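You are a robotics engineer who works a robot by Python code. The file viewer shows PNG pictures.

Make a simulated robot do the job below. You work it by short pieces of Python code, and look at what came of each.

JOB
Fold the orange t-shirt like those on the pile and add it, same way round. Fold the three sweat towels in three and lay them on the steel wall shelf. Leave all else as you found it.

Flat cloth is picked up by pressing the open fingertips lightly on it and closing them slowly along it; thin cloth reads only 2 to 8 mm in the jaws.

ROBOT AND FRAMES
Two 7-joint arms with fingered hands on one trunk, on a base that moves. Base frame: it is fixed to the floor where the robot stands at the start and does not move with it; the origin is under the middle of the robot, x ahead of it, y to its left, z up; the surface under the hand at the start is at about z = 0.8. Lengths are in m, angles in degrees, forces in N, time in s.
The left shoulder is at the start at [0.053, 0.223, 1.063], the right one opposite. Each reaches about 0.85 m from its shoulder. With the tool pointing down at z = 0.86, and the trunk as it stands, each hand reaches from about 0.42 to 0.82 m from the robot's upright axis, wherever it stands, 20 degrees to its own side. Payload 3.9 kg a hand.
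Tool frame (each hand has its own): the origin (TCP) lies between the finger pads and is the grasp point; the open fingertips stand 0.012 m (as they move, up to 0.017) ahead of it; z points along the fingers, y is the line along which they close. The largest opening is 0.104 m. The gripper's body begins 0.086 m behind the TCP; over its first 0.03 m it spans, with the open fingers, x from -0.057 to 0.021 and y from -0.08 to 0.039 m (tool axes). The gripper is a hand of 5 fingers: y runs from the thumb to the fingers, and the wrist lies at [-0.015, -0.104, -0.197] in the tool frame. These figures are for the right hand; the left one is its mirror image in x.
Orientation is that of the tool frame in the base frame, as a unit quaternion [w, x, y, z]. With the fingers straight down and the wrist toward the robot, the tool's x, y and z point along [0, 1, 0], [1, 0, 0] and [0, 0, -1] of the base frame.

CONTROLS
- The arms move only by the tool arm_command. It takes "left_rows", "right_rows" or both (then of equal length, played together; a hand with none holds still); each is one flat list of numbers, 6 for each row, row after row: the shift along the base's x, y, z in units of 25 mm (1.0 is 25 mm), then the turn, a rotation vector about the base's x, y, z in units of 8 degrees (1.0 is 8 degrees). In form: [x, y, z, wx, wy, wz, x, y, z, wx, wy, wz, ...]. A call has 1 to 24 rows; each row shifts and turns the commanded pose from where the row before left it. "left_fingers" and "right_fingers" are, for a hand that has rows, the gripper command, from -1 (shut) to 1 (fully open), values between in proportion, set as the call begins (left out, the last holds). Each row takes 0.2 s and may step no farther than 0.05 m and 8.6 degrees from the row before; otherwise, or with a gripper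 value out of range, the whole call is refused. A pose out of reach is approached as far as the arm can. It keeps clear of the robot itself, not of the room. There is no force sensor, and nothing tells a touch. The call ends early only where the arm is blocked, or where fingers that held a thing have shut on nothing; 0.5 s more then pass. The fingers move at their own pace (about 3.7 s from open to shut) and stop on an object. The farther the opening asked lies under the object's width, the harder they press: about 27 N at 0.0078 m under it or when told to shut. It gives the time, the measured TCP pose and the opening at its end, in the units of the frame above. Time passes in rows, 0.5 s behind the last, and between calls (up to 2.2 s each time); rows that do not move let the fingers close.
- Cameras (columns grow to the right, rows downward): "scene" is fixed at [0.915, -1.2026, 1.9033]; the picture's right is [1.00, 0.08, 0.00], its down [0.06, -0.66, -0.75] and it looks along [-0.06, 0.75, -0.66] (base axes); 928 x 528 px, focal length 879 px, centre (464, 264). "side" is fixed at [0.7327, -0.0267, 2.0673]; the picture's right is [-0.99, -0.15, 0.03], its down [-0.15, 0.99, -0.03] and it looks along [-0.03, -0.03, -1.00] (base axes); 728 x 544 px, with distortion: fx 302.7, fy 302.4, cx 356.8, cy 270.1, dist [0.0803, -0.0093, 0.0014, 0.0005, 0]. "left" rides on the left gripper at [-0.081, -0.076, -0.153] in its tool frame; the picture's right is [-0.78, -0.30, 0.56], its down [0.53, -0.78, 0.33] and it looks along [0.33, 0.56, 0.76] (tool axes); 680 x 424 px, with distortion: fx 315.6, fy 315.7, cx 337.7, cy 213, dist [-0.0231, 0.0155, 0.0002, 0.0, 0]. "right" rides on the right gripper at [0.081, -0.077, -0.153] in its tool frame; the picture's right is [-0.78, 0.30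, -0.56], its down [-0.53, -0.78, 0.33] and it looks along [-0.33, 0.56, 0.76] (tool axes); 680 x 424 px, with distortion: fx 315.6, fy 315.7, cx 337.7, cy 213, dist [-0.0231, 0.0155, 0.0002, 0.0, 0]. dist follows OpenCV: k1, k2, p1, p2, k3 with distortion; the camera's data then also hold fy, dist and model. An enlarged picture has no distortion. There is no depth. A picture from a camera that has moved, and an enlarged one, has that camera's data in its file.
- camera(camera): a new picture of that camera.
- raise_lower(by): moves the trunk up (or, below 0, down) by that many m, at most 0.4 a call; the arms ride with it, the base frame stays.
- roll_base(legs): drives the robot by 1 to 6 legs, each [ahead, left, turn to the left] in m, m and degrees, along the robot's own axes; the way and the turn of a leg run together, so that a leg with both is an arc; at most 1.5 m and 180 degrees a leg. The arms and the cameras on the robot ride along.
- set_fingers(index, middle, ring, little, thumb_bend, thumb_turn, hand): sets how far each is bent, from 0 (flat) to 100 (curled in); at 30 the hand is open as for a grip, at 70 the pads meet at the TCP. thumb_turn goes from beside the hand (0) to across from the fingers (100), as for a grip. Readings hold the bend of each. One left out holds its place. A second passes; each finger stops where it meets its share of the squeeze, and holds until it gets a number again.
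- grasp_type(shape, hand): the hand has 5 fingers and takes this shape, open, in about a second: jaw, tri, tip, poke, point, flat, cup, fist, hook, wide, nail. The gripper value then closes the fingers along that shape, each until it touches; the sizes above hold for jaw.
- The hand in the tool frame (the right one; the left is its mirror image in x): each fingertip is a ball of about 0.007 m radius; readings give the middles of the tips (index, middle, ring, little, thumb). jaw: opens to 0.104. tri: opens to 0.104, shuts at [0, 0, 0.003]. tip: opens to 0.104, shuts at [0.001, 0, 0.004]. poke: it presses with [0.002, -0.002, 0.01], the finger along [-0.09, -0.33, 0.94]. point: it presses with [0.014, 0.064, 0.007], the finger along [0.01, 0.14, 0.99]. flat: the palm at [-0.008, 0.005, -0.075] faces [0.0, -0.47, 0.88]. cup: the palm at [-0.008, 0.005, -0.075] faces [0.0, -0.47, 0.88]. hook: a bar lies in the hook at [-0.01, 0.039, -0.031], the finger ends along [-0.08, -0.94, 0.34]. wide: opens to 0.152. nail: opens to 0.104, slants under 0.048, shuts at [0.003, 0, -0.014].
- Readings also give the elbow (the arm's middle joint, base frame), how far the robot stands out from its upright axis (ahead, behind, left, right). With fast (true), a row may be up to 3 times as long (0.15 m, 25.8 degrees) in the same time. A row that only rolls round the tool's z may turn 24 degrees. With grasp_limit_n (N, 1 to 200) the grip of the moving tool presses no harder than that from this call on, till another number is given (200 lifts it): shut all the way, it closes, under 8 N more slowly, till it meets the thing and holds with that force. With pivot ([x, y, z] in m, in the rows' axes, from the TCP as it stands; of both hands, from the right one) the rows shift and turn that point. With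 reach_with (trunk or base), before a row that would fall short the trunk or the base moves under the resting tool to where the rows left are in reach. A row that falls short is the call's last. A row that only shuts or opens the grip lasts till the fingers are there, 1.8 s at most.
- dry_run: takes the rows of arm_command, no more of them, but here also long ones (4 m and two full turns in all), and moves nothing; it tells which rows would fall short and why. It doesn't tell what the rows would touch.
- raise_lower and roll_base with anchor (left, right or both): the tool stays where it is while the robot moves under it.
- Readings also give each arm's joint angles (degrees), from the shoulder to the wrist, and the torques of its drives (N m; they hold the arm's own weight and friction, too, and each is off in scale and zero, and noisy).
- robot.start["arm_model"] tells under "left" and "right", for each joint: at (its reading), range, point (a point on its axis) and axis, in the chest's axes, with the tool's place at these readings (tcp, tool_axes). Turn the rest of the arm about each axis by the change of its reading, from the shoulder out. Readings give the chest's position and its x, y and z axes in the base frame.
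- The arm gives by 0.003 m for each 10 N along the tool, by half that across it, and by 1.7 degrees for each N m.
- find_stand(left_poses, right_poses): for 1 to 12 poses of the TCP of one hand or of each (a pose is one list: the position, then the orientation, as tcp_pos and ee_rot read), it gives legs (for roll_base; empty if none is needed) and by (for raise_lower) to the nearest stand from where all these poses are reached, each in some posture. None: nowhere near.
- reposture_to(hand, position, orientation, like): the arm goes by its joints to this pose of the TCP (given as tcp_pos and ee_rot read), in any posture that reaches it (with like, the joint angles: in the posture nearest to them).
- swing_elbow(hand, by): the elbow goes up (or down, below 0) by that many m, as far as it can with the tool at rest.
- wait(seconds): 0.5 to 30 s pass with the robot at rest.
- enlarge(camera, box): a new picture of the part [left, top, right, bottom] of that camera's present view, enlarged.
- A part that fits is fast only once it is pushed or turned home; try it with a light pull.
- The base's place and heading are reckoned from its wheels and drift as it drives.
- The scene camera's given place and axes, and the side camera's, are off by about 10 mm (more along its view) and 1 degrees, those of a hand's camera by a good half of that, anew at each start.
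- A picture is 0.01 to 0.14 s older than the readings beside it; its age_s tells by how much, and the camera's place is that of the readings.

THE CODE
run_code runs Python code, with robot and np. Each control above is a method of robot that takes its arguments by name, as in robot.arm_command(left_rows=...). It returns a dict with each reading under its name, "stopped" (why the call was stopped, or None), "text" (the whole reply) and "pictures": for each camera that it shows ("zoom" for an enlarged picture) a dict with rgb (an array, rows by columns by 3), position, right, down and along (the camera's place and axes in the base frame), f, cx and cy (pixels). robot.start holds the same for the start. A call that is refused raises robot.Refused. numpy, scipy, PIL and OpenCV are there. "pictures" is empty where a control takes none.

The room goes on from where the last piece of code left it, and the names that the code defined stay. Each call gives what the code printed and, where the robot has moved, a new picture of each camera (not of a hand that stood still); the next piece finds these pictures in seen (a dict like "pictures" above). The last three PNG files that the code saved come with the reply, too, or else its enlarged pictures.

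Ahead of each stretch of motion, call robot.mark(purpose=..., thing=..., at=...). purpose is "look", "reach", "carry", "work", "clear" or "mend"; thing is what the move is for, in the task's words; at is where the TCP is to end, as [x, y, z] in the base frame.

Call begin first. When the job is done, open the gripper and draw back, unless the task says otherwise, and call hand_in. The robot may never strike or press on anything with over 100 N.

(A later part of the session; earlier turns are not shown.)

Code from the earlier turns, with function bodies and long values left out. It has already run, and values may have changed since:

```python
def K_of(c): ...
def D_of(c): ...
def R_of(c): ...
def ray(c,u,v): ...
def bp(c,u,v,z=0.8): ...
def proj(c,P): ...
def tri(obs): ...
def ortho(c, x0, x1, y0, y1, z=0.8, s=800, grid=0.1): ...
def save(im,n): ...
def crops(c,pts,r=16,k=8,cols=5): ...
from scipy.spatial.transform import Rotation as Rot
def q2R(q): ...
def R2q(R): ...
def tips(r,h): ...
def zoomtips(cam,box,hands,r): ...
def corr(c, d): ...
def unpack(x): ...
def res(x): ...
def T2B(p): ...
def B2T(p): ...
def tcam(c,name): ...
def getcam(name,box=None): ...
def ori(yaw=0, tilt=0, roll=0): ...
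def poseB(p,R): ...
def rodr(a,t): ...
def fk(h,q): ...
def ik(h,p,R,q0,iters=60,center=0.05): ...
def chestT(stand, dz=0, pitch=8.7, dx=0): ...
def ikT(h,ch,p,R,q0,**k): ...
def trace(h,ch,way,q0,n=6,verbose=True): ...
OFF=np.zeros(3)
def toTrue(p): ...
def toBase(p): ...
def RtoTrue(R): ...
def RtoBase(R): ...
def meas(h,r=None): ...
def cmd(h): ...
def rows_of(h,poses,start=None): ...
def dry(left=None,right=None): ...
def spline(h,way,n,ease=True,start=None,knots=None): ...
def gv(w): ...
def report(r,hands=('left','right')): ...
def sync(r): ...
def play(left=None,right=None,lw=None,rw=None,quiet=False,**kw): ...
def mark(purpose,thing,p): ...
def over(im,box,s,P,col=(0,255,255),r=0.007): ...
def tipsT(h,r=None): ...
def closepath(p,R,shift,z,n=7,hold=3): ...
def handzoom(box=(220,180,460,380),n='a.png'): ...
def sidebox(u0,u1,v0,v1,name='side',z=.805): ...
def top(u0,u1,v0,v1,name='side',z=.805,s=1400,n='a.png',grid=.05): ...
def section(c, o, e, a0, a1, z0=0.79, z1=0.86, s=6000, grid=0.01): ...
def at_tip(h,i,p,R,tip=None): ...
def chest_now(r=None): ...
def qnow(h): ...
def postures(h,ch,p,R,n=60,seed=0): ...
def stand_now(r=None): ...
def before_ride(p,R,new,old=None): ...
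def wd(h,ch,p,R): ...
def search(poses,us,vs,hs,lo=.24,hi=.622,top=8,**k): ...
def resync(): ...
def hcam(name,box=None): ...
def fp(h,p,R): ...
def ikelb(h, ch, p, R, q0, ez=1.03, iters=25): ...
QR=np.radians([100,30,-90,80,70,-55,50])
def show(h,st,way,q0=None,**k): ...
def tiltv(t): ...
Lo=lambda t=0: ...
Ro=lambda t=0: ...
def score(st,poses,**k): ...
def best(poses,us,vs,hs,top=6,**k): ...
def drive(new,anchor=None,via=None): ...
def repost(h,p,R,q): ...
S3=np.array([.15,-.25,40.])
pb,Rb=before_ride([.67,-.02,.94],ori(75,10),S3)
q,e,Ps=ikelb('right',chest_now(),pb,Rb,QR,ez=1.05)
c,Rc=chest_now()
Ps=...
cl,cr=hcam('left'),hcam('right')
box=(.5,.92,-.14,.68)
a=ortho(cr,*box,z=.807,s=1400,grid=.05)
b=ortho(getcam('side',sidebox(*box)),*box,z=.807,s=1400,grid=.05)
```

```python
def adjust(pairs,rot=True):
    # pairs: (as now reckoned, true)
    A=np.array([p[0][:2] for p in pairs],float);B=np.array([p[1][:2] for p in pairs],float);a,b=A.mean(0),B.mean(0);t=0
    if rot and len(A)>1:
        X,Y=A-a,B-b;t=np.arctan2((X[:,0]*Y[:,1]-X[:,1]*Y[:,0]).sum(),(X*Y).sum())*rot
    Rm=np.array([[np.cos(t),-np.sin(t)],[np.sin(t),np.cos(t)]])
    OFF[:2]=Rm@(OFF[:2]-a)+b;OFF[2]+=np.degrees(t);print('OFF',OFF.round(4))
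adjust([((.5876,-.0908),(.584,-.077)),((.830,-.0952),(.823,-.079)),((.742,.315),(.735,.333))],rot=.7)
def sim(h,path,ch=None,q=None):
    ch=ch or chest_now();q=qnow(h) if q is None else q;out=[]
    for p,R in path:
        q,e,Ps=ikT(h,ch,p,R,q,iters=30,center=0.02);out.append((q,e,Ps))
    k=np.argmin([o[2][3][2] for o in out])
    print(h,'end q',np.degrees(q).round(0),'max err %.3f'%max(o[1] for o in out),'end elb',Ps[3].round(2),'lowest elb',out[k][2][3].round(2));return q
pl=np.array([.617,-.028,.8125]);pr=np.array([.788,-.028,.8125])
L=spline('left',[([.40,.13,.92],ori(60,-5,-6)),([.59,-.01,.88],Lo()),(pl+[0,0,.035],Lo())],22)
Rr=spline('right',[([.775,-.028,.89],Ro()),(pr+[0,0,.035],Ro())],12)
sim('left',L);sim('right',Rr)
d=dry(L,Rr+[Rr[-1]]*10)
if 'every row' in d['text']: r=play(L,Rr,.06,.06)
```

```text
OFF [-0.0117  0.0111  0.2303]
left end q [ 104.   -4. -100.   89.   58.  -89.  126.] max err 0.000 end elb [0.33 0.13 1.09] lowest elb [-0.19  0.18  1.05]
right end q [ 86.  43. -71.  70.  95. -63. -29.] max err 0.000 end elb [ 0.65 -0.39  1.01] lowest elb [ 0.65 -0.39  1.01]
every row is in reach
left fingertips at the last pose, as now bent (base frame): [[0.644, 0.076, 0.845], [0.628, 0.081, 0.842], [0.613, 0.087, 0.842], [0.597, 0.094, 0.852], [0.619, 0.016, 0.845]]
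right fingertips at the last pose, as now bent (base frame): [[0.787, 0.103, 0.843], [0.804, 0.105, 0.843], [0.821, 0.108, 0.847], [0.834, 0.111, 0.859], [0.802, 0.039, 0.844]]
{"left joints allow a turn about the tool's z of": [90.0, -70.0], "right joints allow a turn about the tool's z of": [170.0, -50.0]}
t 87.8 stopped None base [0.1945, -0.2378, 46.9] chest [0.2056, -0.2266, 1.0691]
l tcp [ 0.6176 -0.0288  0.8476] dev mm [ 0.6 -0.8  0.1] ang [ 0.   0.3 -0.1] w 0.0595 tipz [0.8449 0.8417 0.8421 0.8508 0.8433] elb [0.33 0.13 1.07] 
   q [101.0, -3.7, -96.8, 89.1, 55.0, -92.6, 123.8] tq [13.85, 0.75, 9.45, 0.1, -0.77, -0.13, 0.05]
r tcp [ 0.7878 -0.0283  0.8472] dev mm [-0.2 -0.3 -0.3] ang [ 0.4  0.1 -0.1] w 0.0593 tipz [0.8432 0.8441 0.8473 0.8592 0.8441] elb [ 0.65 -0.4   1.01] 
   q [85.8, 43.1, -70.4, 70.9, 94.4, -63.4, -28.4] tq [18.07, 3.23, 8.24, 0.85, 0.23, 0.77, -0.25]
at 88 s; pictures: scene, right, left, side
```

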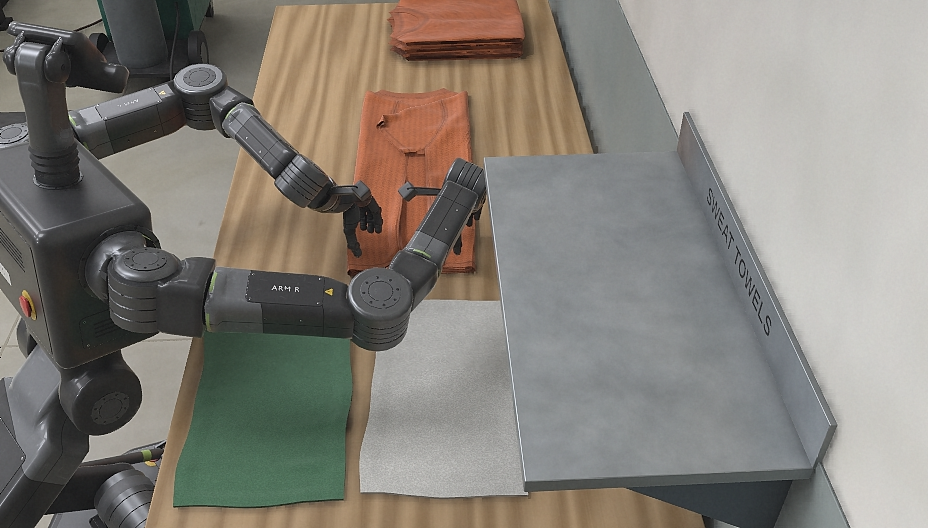

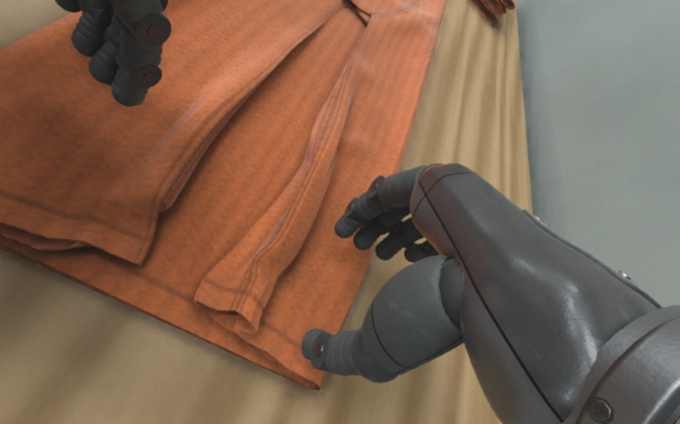

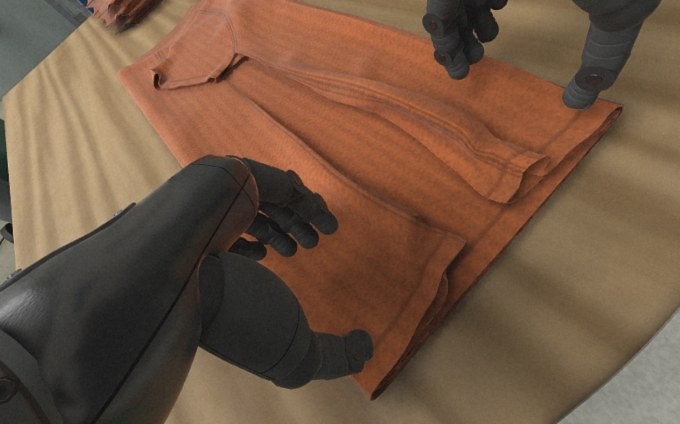

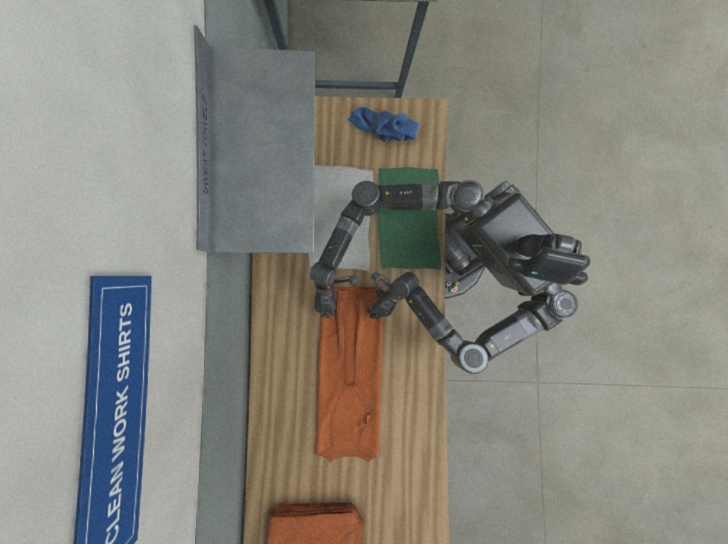

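```python
def check(box,z=.81,s=2200,n='b.png',hands=('left','right')):
    ims=[over(ortho(hcam(h),*box,z=z,s=s,grid=.05),box,s,np.vstack([tipsT(g) for g in hands])) for h in hands]
    save(np.hstack(ims),n)
check((.55,.86,-.12,.1))
```

```text
at 88 s; pictures: b.png
```

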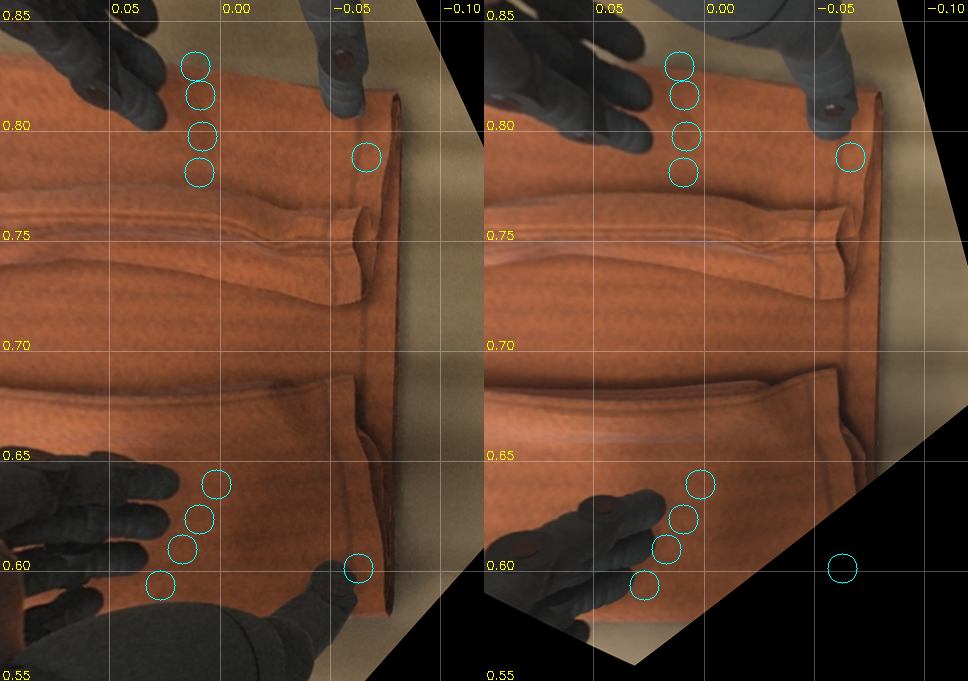

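```python
pl=np.array([.619,-.028,.8135]);pr=np.array([.789,-.025,.812])
mark('work','pinch the hem of the orange t-shirt',pr)
r=play(spline('left',[(pl,Lo(1))],4),spline('right',[(pr,Ro(1))],4))
def closerows(p,R,shift,n=12,hold=6): return closepath(p,R,shift,p[2],n=n,hold=hold)
r=play(closerows(pl,Lo(1),[.007,.018,0]),closerows(pr,Ro(1),[0,.018,0]),0,0,grasp_limit_n=7)
print(r['left_fingertips'],r['right_fingertips'])
mark('work','fold the orange t-shirt in half',[.80,.50,.845])
r=play(spline('left',[([.626,-.005,.84],Lo()),([.626,.02,.88],Lo())],5),spline('right',[([.789,-.002,.84],Ro()),([.789,.022,.88],Ro())],5))
print(r['left_fingertips'],r['right_fingertips'])
save(getcam('scene',[310,170,490,290])['rgb'],'b.png')
```

```text
{"left joints allow a turn about the tool's z of": [90.0, -70.0], "right joints allow a turn about the tool's z of": [160.0, -50.0]}
t 89.1 stopped None base [0.1945, -0.2378, 46.9] chest [0.2043, -0.2275, 1.0689]
l tcp [ 0.6187 -0.0291  0.8163] dev mm [-0.3 -1.1  2.8] ang [ 0.5  0.1 -0.1] w 0.0598 tipz [0.8145 0.8114 0.812  0.8209 0.8111] elb [0.33 0.13 1.03] 
   q [93.0, -4.4, -94.5, 87.6, 45.9, -95.5, 121.5] tq [11.79, -0.56, 6.99, 0.58, -0.05, -0.01, -0.04]
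r tcp [ 0.7893 -0.0256  0.8151] dev mm [ 0.3 -0.6  3.1] ang [-0.1  0.1 -0.2] w 0.0601 tipz [0.8115 0.8124 0.8156 0.8275 0.8109] elb [ 0.65 -0.39  1.  ] 
   q [82.5, 42.3, -70.6, 69.2, 94.1, -59.8, -30.7] tq [15.12, 2.24, 5.24, 0.0, 0.08, 0.32, -0.34]
{"left joints allow a turn about the tool's z of": [90.0, -70.0], "right joints allow a turn about the tool's z of": [150.0, -40.0]}
t 93.0 stopped None base [0.1945, -0.2378, 46.9] chest [0.2043, -0.2274, 1.0686]
l tcp [ 0.6265 -0.0106  0.8174] dev mm [ 0.5 -0.6  3.9] ang [ 0.4  0.1 -0.1] w 0.0 tipz [0.8144 0.8108 0.8123 0.8214 0.8136] elb [0.32 0.13 1.03] 
   q [93.1, -2.8, -94.0, 86.1, 45.7, -93.6, 118.9] tq [11.64, -0.45, 6.54, 1.27, 0.06, -0.11, 0.01]
r tcp [ 0.7892 -0.0073  0.8157] dev mm [ 0.2 -0.3  3.7] ang [-0.1  0.1 -0.1] w 0.0 tipz [0.8111 0.8122 0.8151 0.8274 0.8108] elb [ 0.65 -0.38  1.  ] 
   q [83.2, 39.2, -70.6, 66.1, 93.5, -60.0, -30.7] tq [15.07, 1.66, 5.0, 0.54, -0.02, 0.41, -0.26]
[[-0.0064, 0.0044, 0.0044], [0.0119, 0.0032, 0.0044], [0.0269, 0.0, -0.0002], [0.0429, 0.0007, -0.0126], [-0.0018, -0.0164, 0.0039]] [[0.0052, 0.0027, 0.0046], [-0.0106, 0.0041, 0.0036], [-0.0271, 0.0011, 0.0006], [-0.0417, 0.0015, -0.0117], [-0.0012, -0.0168, 0.0046]]
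{"left joints allow a turn about the tool's z of": [180.0, -80.0], "right joints allow a turn about the tool's z of": [140.0, -30.0]}
t 94.5 stopped None base [0.1945, -0.2378, 46.9] chest [0.2057, -0.226, 1.0684]
l tcp [0.6266 0.019  0.8811] dev mm [ 0.6 -1.   1.1] ang [ 0.4 -0.1 -0.2] w 0.0 tipz [0.8781 0.8747 0.8756 0.8846 0.8777] elb [0.31 0.15 1.07] 
   q [99.0, 1.6, -88.8, 88.0, 51.4, -95.3, 113.8] tq [15.02, -0.01, 9.82, 0.27, -0.81, 0.04, 0.01]
r tcp [0.7895 0.0218 0.8795] dev mm [ 0.5 -0.2 -0.5] ang [ 0.4  0.1 -0.1] w 0.0 tipz [0.8754 0.8759 0.8789 0.8911 0.8748] elb [ 0.65 -0.34  1.03] 
   q [91.2, 34.3, -71.2, 61.1, 94.3, -66.1, -28.2] tq [19.24, 2.03, 7.67, 1.04, 0.21, 0.85, -0.33]
[[-0.0064, 0.0044, 0.0044], [0.0111, 0.0037, 0.0042], [0.0266, 0.0004, 0.0], [0.0429, 0.0007, -0.0126], [-0.0006, -0.0149, 0.0035]] [[0.0057, 0.0035, 0.0041], [-0.0106, 0.0041, 0.0036], [-0.0271, 0.0011, 0.0006], [-0.0417, 0.0015, -0.0117], [-0.0012, -0.0168, 0.0046]]
at 95 s; pictures: scene, right, left, side, b.png
```

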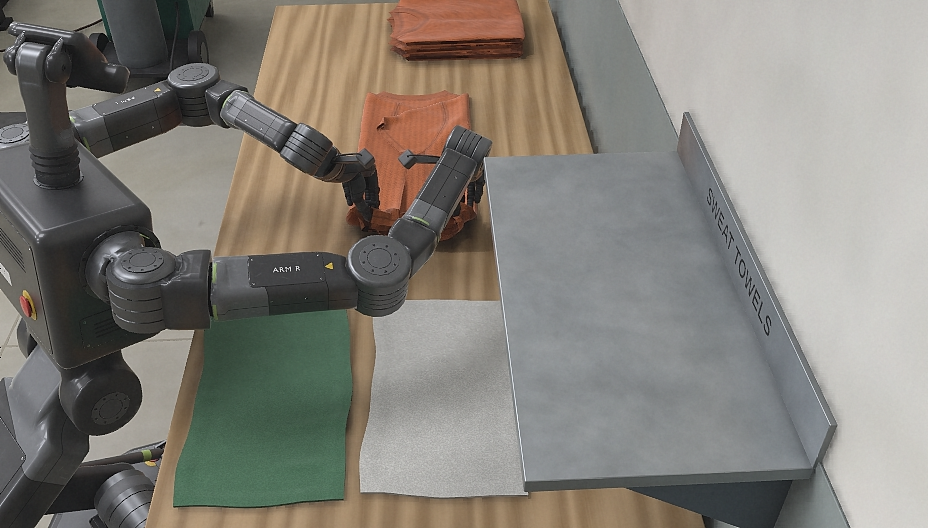

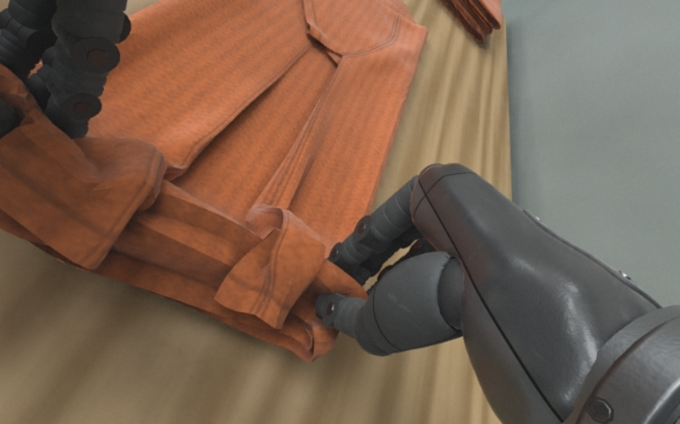

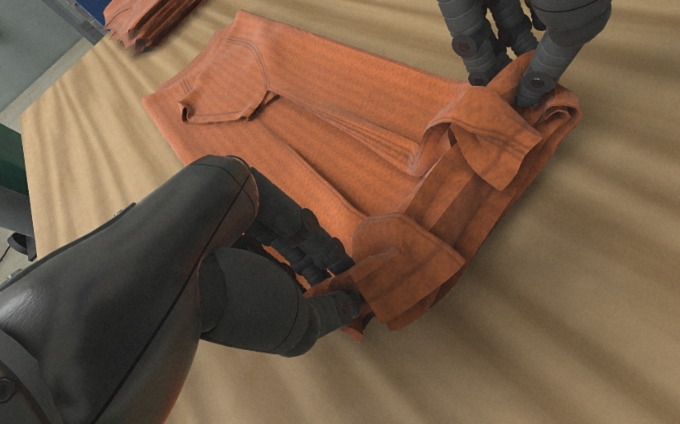

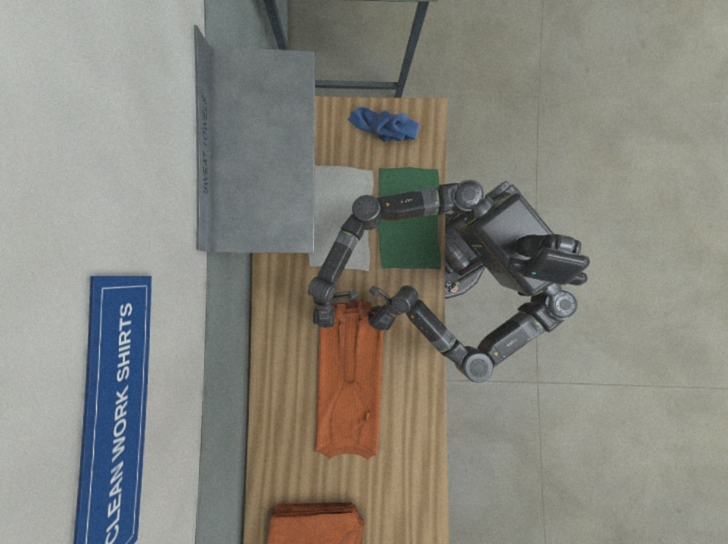

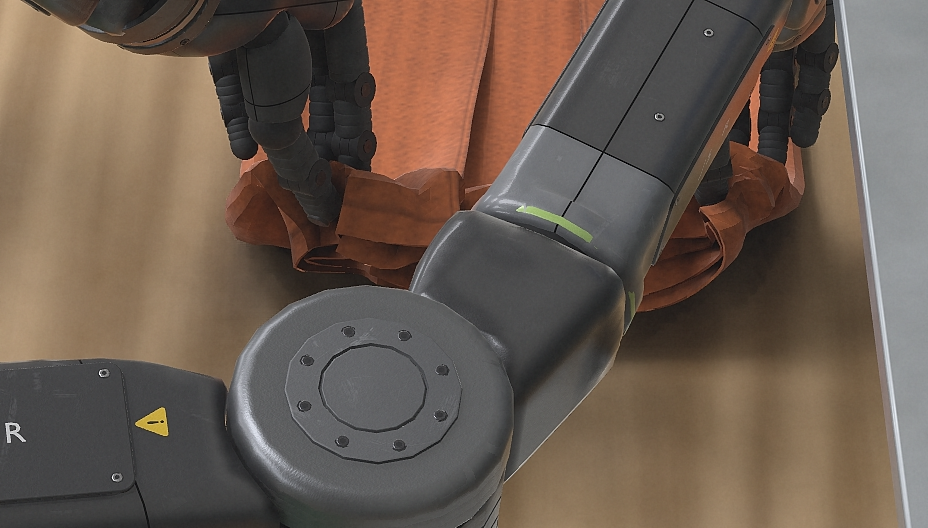

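```python
L=spline('left',[([.627,.075,.965],Lo())],6);Rr=spline('right',[([.792,.075,.965],Ro())],6)
sim('left',L);sim('right',Rr)
d=dry(L,Rr)
if 'every row' in d['text']:
    r=play(L,Rr)
    s=stand_now()
    r=drive([s[0]+.006,s[1]+.325,s[2]])
    save(getcam('scene',[310,70,490,290])['rgb'],'b.png')
```

```text
left end q [107.   8. -84.  85.  59. -95. 104.] max err 0.000 end elb [0.29 0.18 1.11] lowest elb [0.31 0.16 1.07]
right end q [102.  20. -70.  40.  95. -74. -32.] max err 0.000 end elb [ 0.64 -0.27  1.09] lowest elb [ 0.66 -0.34  1.04]
every row is in reach
left fingertips at the last pose, as now bent (base frame): [[0.633, 0.153, 0.963], [0.616, 0.158, 0.959], [0.599, 0.159, 0.96], [0.582, 0.165, 0.969], [0.622, 0.137, 0.962]]
right fingertips at the last pose, as now bent (base frame): [[0.781, 0.178, 0.961], [0.798, 0.18, 0.961], [0.815, 0.18, 0.964], [0.829, 0.182, 0.976], [0.791, 0.159, 0.961]]
{"left joints allow a turn about the tool's z of": [160.0, -70.0], "right joints allow a turn about the tool's z of": [120.0, -10.0]}
t 96.6 stopped None base [0.1945, -0.2378, 46.9] chest [0.2053, -0.2255, 1.0695]
l tcp [0.6277 0.0749 0.9653] dev mm [ 0.7 -0.1  0.3] ang [ 0.3 -0.1 -0.2] w 0.0 tipz [0.9623 0.9589 0.9598 0.9688 0.9619] elb [0.29 0.18 1.11] 
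   q [105.8, 6.9, -82.6, 84.6, 57.1, -96.2, 103.0] tq [15.67, 0.65, 9.55, 0.39, -0.83, 0.04, 0.09]
r tcp [0.7927 0.075  0.9646] dev mm [ 0.7 -0.  -0.4] ang [ 0.2  0.2 -0.1] w 0.0 tipz [0.9605 0.961  0.9639 0.9762 0.9599] elb [ 0.63 -0.27  1.09] 
   q [101.2, 20.6, -69.0, 41.0, 94.3, -74.1, -32.1] tq [21.5, 1.79, 5.95, 1.09, 0.28, 0.82, -0.31]
legs [[0.209 0.249 0.   ]] stand [ 0.149  0.084 38.81 ]
t 99.2 stopped None base [0.1493, 0.0946, 46.8] chest [0.1638, 0.105, 1.0695]
l tcp [0.6348 0.4045 0.9647] dev mm [0. 0. 0.] ang [0. 0. 0.] w 0.0 tipz [0.9617 0.9583 0.9592 0.9682 0.9614] elb [0.29 0.51 1.11] 
   q [105.8, 6.8, -82.5, 84.4, 57.3, -96.2, 102.9] tq [16.03, 0.72, 9.99, 0.42, -0.73, 0.01, 0.09]
r tcp [0.799  0.4042 0.9638] dev mm [0. 0. 0.] ang [0. 0. 0.] w 0.0 tipz [0.9597 0.9601 0.963  0.9753 0.9598] elb [0.64 0.06 1.09] 
   q [101.3, 20.4, -69.1, 40.6, 94.3, -74.3, -32.1] tq [22.74, 1.69, 5.74, 1.3, 0.36, 0.63, -0.27]
at 99 s; pictures: scene, right, left, side, b.png
```

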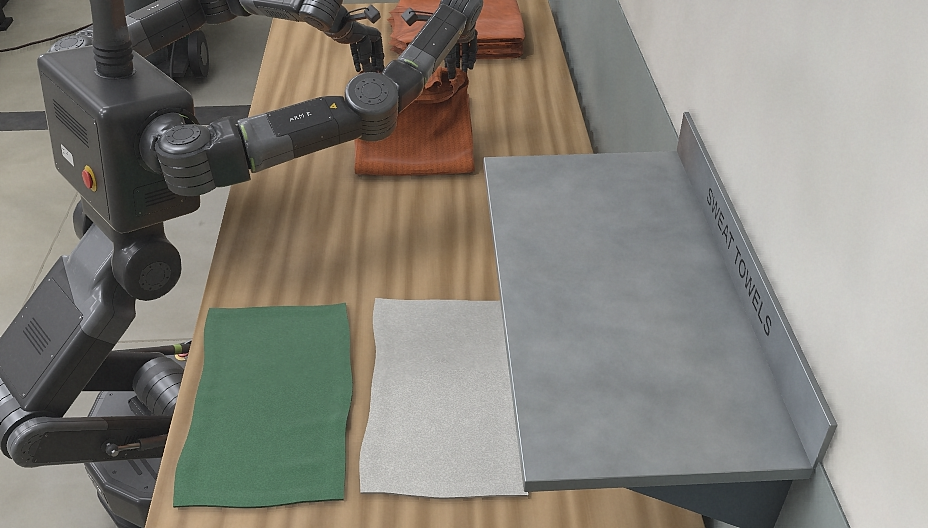

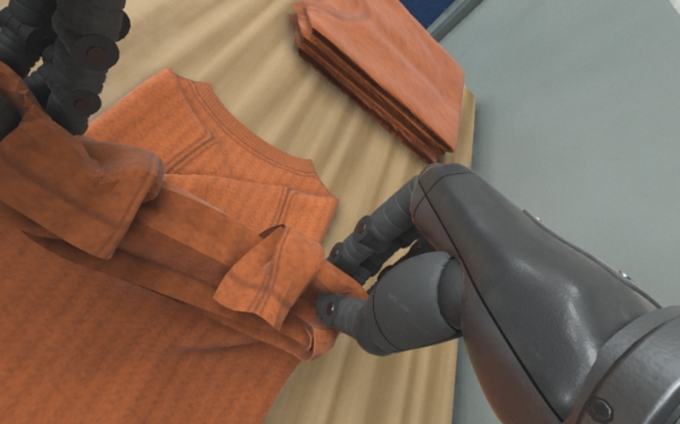

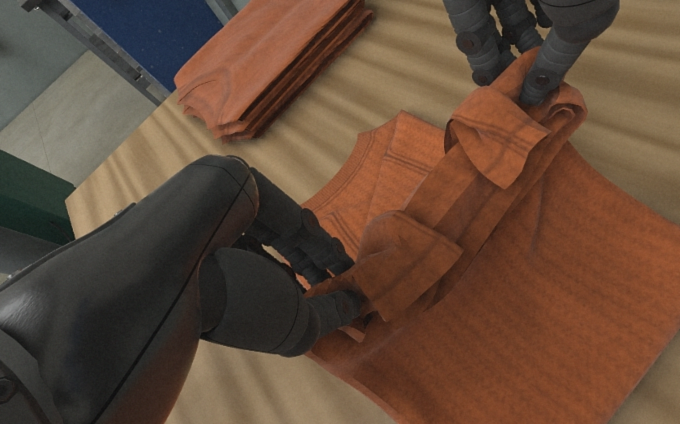

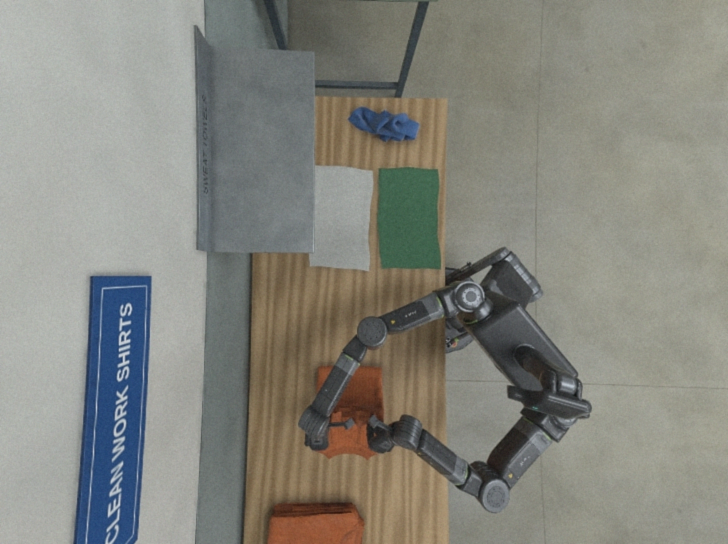

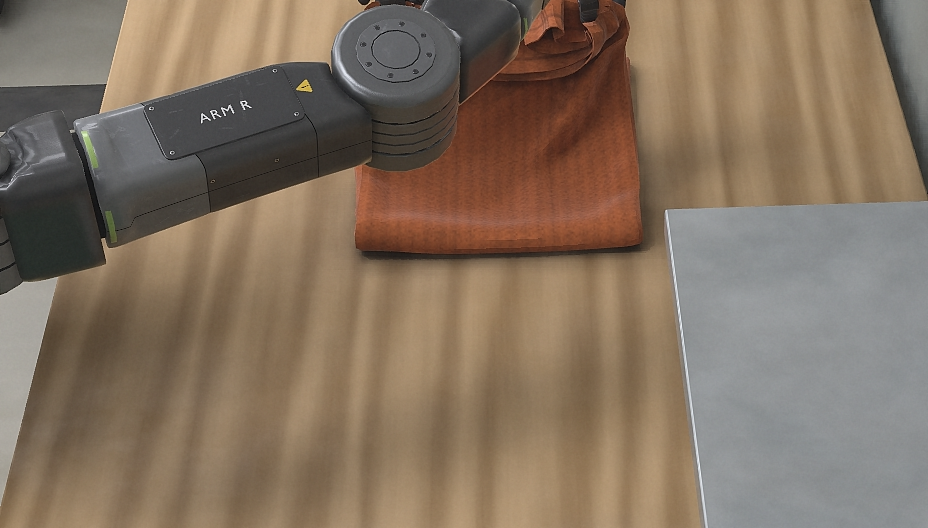

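```python
s=stand_now()
r=drive([.155,.24,40],anchor='both')
box=(.5,.92,.15,.68)
s_=1300
save(np.vstack([np.hstack([ortho(hcam('left'),*box,z=.807,s=s_,grid=.05),ortho(hcam('right'),*box,z=.807,s=s_,grid=.05)]),np.hstack([ortho(getcam('side',sidebox(*box)),*box,z=.807,s=s_,grid=.05),ortho(getcam('scene',sidebox(*box,'scene')),*box,z=.807,s=s_,grid=.05)])]),'a.png')
box=(.58,1.1,.68,1.15)
save(np.hstack([ortho(hcam('left'),*box,z=.857,s=s_,grid=.05),ortho(hcam('right'),*box,z=.857,s=s_,grid=.05)]),'b.png')
```

```text
legs [[0.103 0.117 1.19 ]] stand [ 0.162  0.241 40.01 ]
t 103.6 stopped None base [0.14, 0.2515, 48.0] chest [0.1517, 0.2567, 1.0696]
l tcp [0.6383 0.4019 0.9652] dev mm [0. 0. 0.] ang [0. 0. 0.] w 0.0 tipz [0.9622 0.9588 0.9597 0.9686 0.9619] elb [0.36 0.57 1.11] 
   q [106.8, -13.2, -81.1, 81.7, 58.1, -105.8, 116.5] tq [12.92, 1.94, 9.11, 0.29, -0.76, -0.03, 0.05]
r tcp [0.8015 0.4019 0.9638] dev mm [0. 0. 0.] ang [0. 0. 0.] w 0.0 tipz [0.9597 0.9602 0.9631 0.9754 0.9597] elb [0.67 0.05 1.06] 
   q [95.0, 51.4, -65.4, 76.9, 98.4, -77.0, -25.0] tq [17.62, 0.65, 8.13, 0.23, 0.22, 0.76, -0.27]
at 104 s; pictures: scene, left, side, a.png, b.png
```

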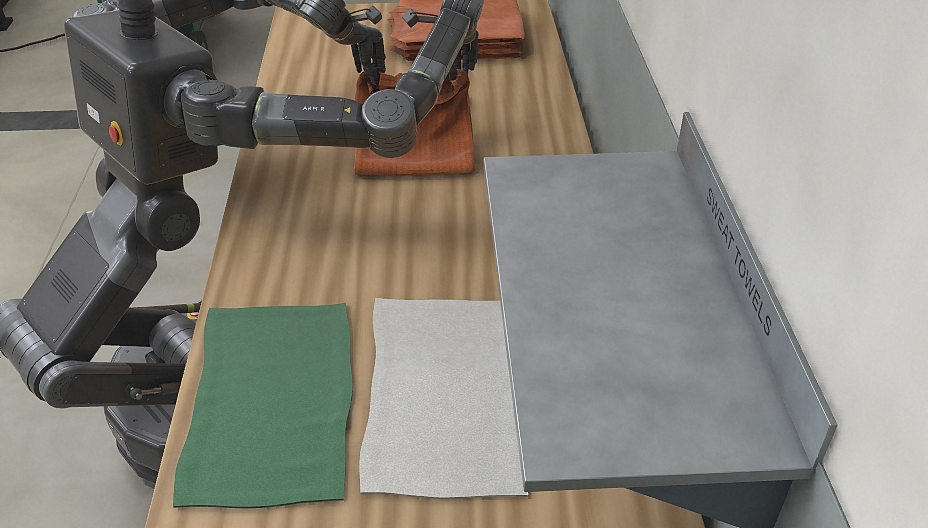

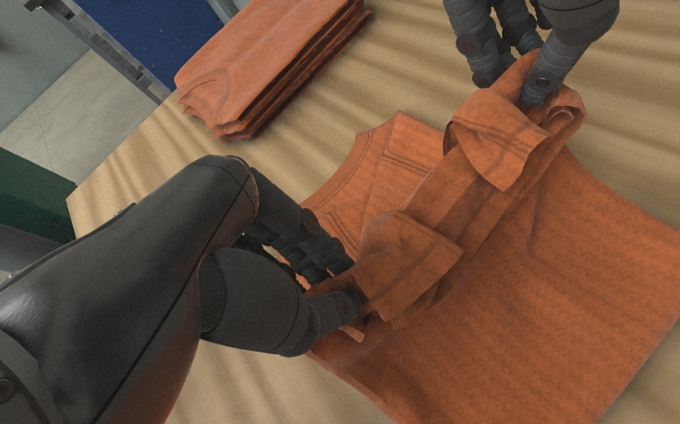

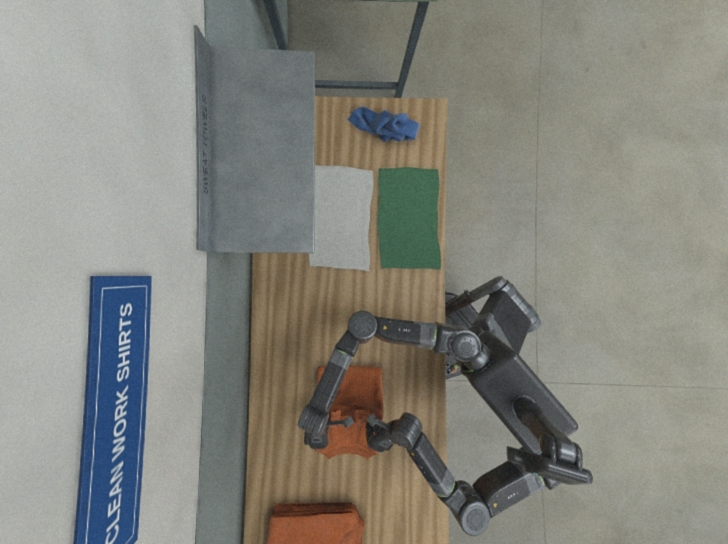

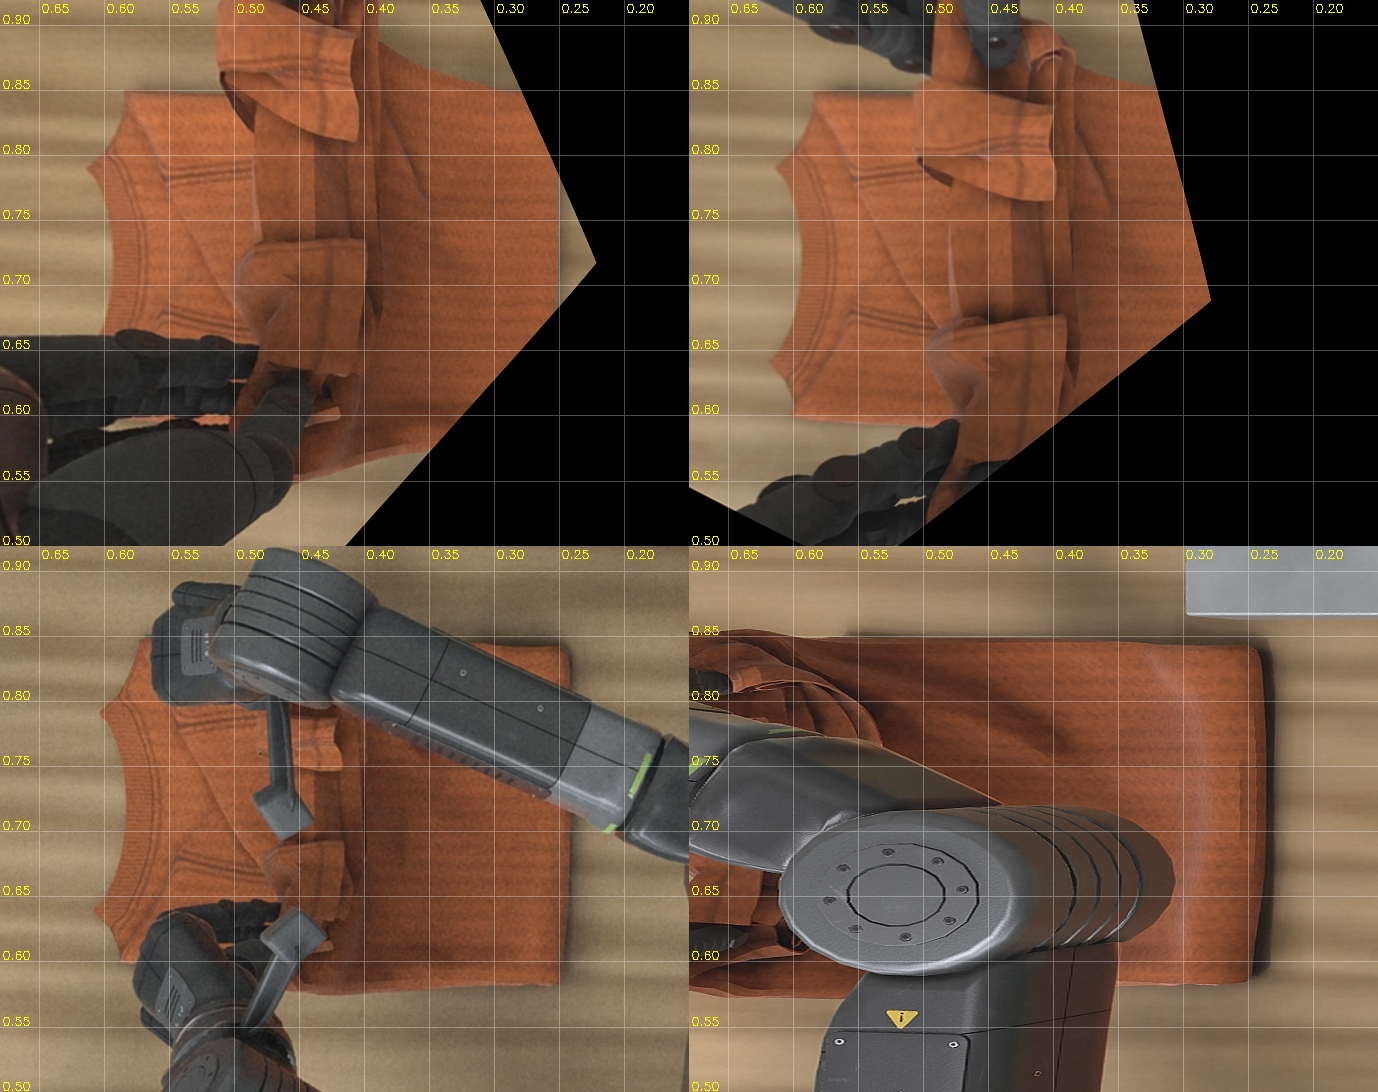

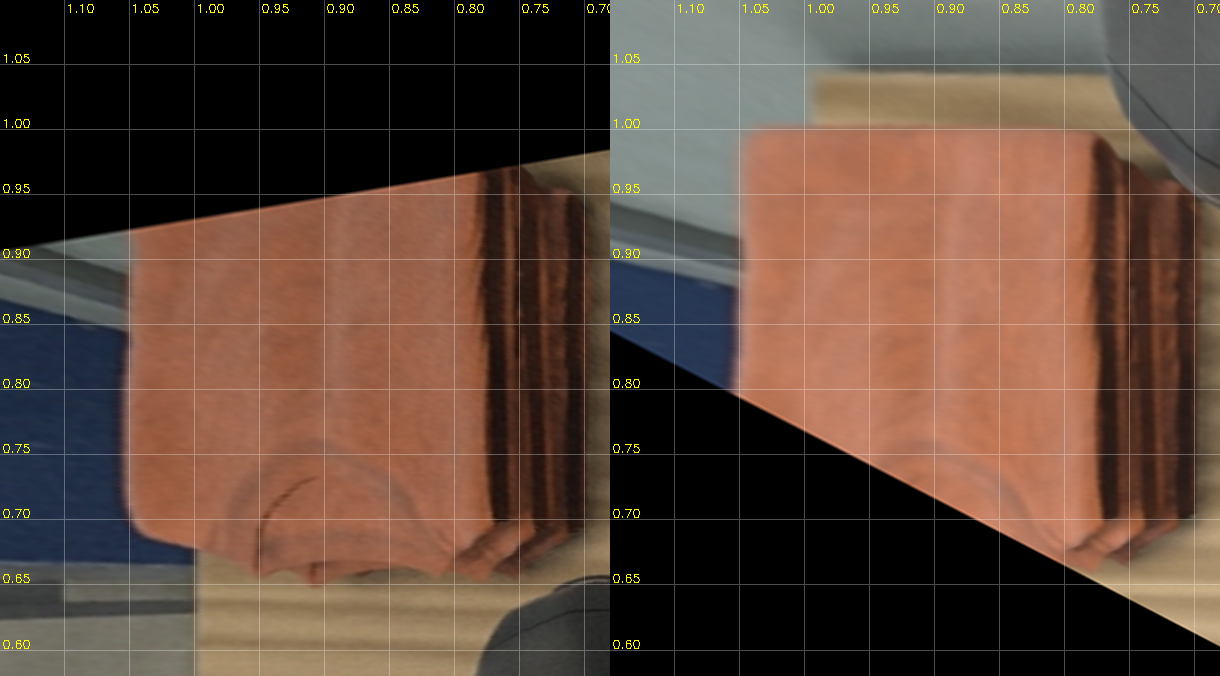

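```python
adjust([((.79,.613),(.79,.603)),((.641,.618),(.638,.607))],rot=0)
L=spline('left',[([.637,.455,.905],Lo(-6)),([.637,.488,.852],Lo(-12))],10);Rr=spline('right',[([.803,.452,.905],Ro(-6)),([.805,.483,.851],Ro(-12))],10)
sim('left',L);sim('right',Rr)
d=dry(L,Rr)
if 'every row' in d['text']:
    r=play(L,Rr)
top(.5,.92,.15,.68,s=2000)
handzoom(box=(0,0,680,424),n='b.png')
```

```text
OFF [-0.0132  0.0006  0.2303]
left end q [ 95.   5. -87.  87.  56. -86. 114.] max err 0.000 end elb [0.3  0.65 1.04] lowest elb [0.3  0.65 1.04]
right end q [ 92.  29. -74.  54.  89. -75. -28.] max err 0.000 end elb [0.66 0.16 1.03] lowest elb [0.66 0.16 1.03]
every row is in reach
left fingertips at the last pose, as now bent (base frame): [[0.584, 0.574, 0.85], [0.568, 0.578, 0.844], [0.551, 0.579, 0.844], [0.533, 0.587, 0.852], [0.573, 0.558, 0.852]]
right fingertips at the last pose, as now bent (base frame): [[0.737, 0.594, 0.846], [0.753, 0.596, 0.846], [0.77, 0.596, 0.851], [0.784, 0.602, 0.862], [0.746, 0.576, 0.85]]
{"left joints allow a turn about the tool's z of": [80.0, -80.0], "right joints allow a turn about the tool's z of": [130.0, -20.0]}
t 106.1 stopped None base [0.14, 0.2514, 48.0] chest [0.1512, 0.2579, 1.0699]
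l tcp [0.6363 0.488  0.8522] dev mm [-0.7  0.   0.2] ang [0.4 0.1 0.1] w 0.0 tipz [0.8491 0.8444 0.8445 0.8517 0.8518] elb [0.3  0.65 1.06] 
   q [97.1, 4.6, -90.1, 87.3, 58.3, -84.8, 116.0] tq [15.52, 0.06, 9.69, 0.96, -0.61, -0.04, 0.05]
r tcp [0.8047 0.4828 0.8509] dev mm [-0.3 -0.2 -0.1] ang [ 0.   0.  -0.1] w 0.0 tipz [0.8462 0.8465 0.8501 0.862  0.85  ] elb [0.66 0.16 1.03] 
   q [91.4, 30.1, -72.7, 54.5, 88.3, -75.1, -28.0] tq [19.64, 1.6, 7.02, 0.44, 0.15, 0.69, -0.22]
at 108 s; pictures: scene, right, left, side, a.png, b.png
```

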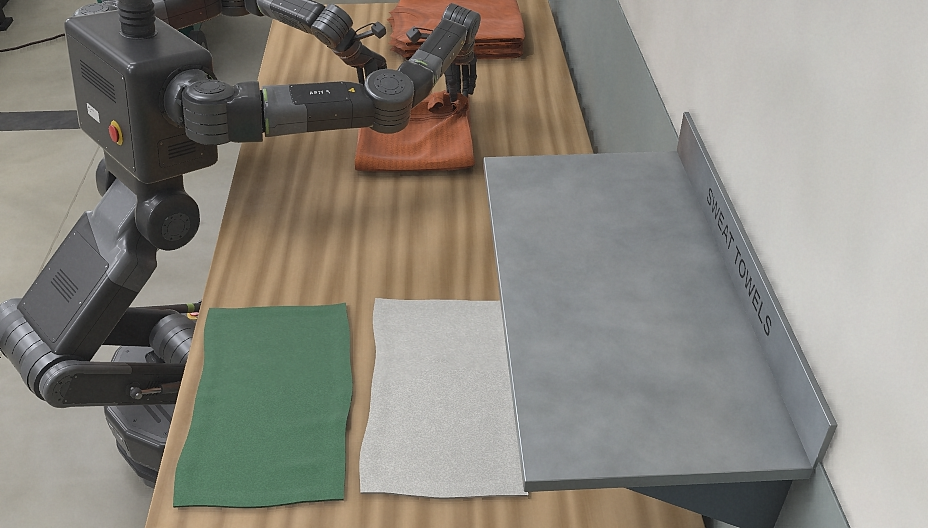

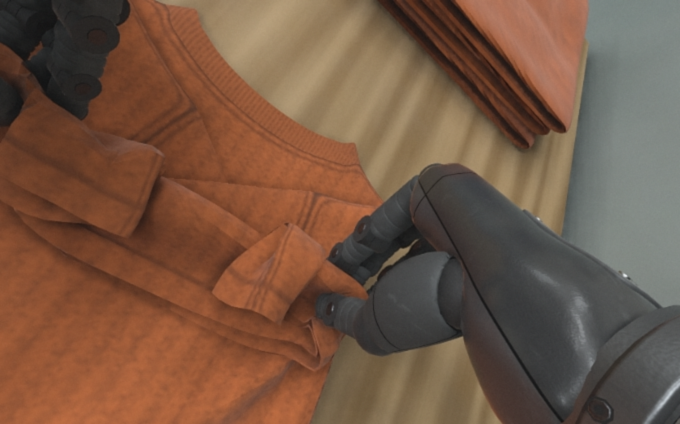

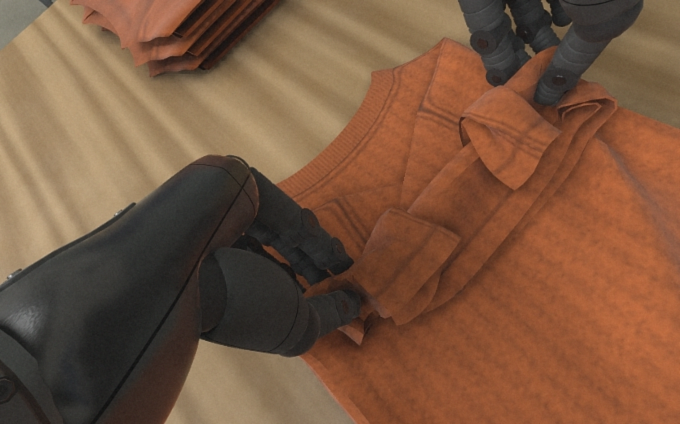

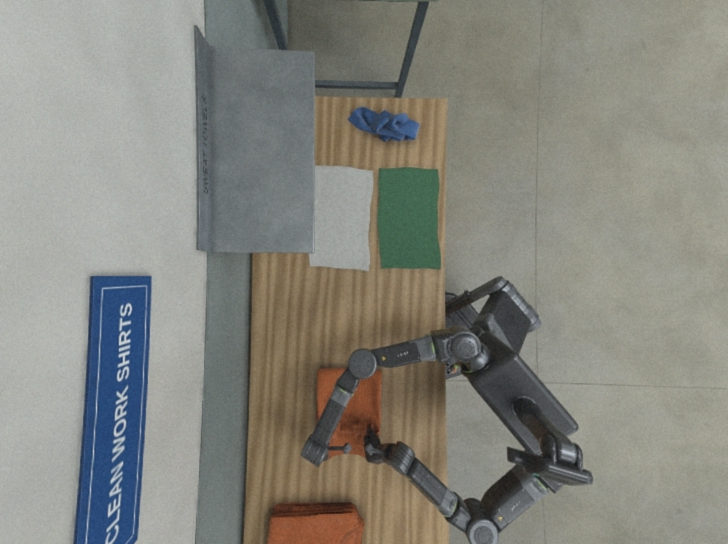

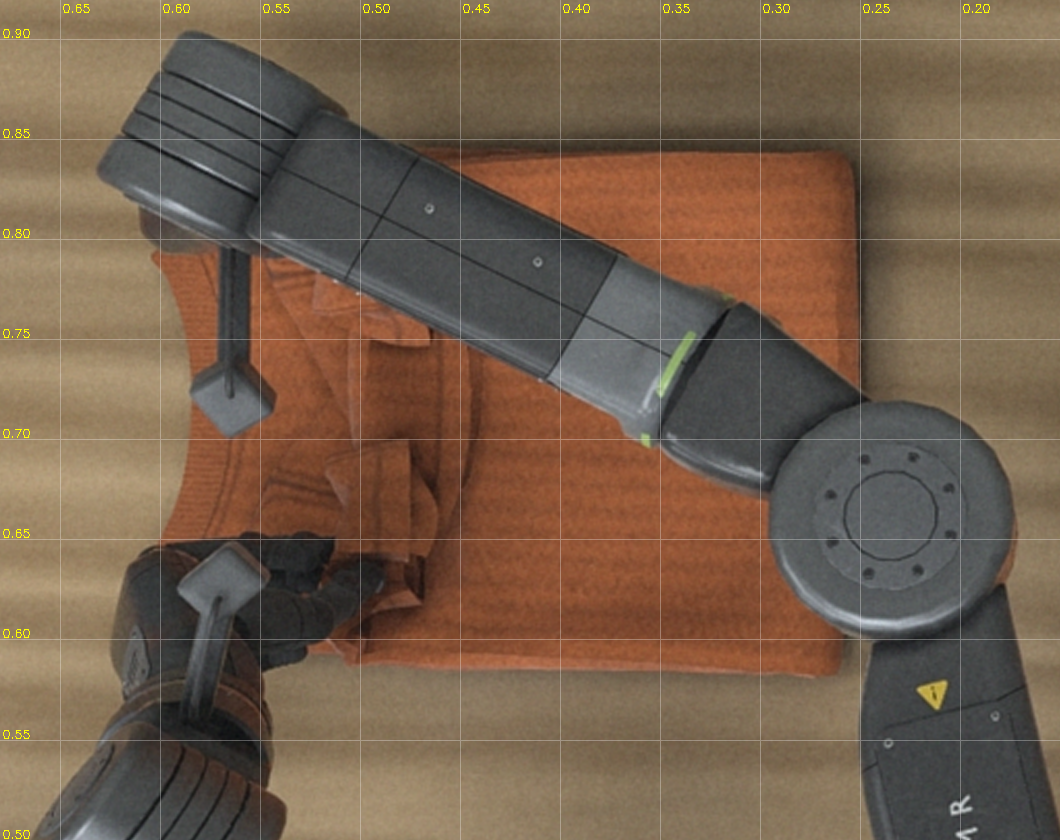

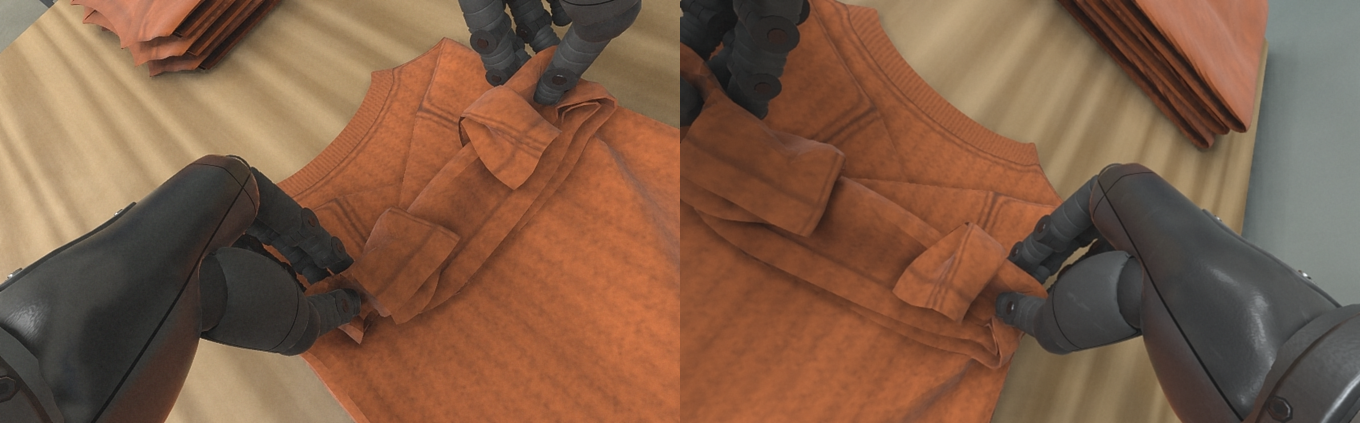

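```python
tt=[0,-.0376,.002]
def th(h,p,R): return at_tip(h,4,p,R,tip=tt)
L=spline('left',[th('left',[.630,.435,.852],Lo(3)),th('left',[.640,.424,.845],Lo(10)),th('left',[.642,.425,.830],Lo(15))],11,knots=[0,.6,.8,1],ease=False)
Rr=spline('right',[th('right',[.802,.43,.852],Ro(3)),th('right',[.80,.416,.845],Ro(10)),th('right',[.80,.418,.830],Ro(15))],11,knots=[0,.6,.8,1],ease=False)
L+=spline('left',[th('left',[.642,.49,.828],Lo(16)),th('left',[.642,.565,.823],Lo(16)),th('left',[.64,.575,.845],Lo(14)),th('left',[.632,.545,.87],Lo(6))],18,start=L[-1],knots=[0,.32,.68,.84,1])
Rr+=spline('right',[th('right',[.80,.49,.828],Ro(16)),th('right',[.80,.56,.823],Ro(16)),th('right',[.80,.57,.845],Ro(14)),th('right',[.803,.54,.87],Ro(6))],18,start=Rr[-1],knots=[0,.32,.68,.84,1])
sim('left',L);sim('right',Rr)
mark('work','smooth the hem of the orange t-shirt',Rr[-1][0])
d=dry(L[:24],Rr[:24]);d2=dry(L[5:],Rr[5:])
if 'every row' in d['text'] and 'every row' in d2['text']:
    r=play(L[:11],Rr[:11],.06,.06,grasp_limit_n=10,quiet=True);r=play(L[11:],Rr[11:])
top(.5,.92,.15,.68,s=2000)
save(getcam('scene',[330,70,500,190])['rgb'],'b.png')
```

```text
left end q [102.   7. -96.  84.  50. -87. 108.] max err 0.000 end elb [0.3  0.65 1.08] lowest elb [0.31 0.64 1.06]
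right end q [ 89.  22. -64.  46.  91. -62. -34.] max err 0.000 end elb [0.65 0.2  1.02] lowest elb [0.66 0.1  0.97]
every row is in reach
left fingertips at the last pose, as now bent (base frame): [[0.587, 0.694, 0.843], [0.57, 0.7, 0.841], [0.554, 0.701, 0.843], [0.537, 0.704, 0.854], [0.576, 0.679, 0.838]]
right fingertips at the last pose, as now bent (base frame): [[0.715, 0.714, 0.843], [0.732, 0.717, 0.843], [0.749, 0.715, 0.846], [0.763, 0.715, 0.858], [0.723, 0.696, 0.838]]
every row is in reach
left fingertips at the last pose, as now bent (base frame): [[0.582, 0.666, 0.873], [0.565, 0.672, 0.87], [0.548, 0.672, 0.871], [0.531, 0.678, 0.881], [0.571, 0.65, 0.87]]
right fingertips at the last pose, as now bent (base frame): [[0.721, 0.688, 0.872], [0.738, 0.69, 0.872], [0.756, 0.689, 0.876], [0.769, 0.691, 0.888], [0.73, 0.669, 0.87]]
{"left joints allow a turn about the tool's z of": [180.0, -30.0], "right joints allow a turn about the tool's z of": [190.0, -70.0]}
{"left joints allow a turn about the tool's z of": [160.0, -70.0], "right joints allow a turn about the tool's z of": [120.0, -10.0]}
t 114.5 stopped None base [0.14, 0.2514, 48.0] chest [0.1512, 0.2584, 1.0694]
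l tcp [0.6474 0.5789 0.8763] dev mm [-0.1  0.   0.8] ang [0.4 0.2 0.1] w 0.058 tipz [0.8763 0.8743 0.8746 0.8853 0.8691] elb [0.3  0.65 1.05] 
   q [96.8, 6.2, -88.4, 83.4, 44.4, -91.8, 103.6] tq [15.88, -0.23, 9.6, 0.56, -0.88, 0.11, 0.0]
r tcp [0.8034 0.5773 0.876 ] dev mm [0.4 0.1 0.1] ang [-0.   0.   0.1] w 0.0598 tipz [0.8754 0.876  0.8807 0.8918 0.87  ] elb [0.65 0.2  1.03] 
   q [90.7, 23.1, -68.5, 45.9, 94.6, -60.9, -34.4] tq [20.8, 1.38, 5.96, 1.75, 0.39, 0.78, -0.25]
at 115 s; pictures: scene, right, left, side, a.png, b.png
```

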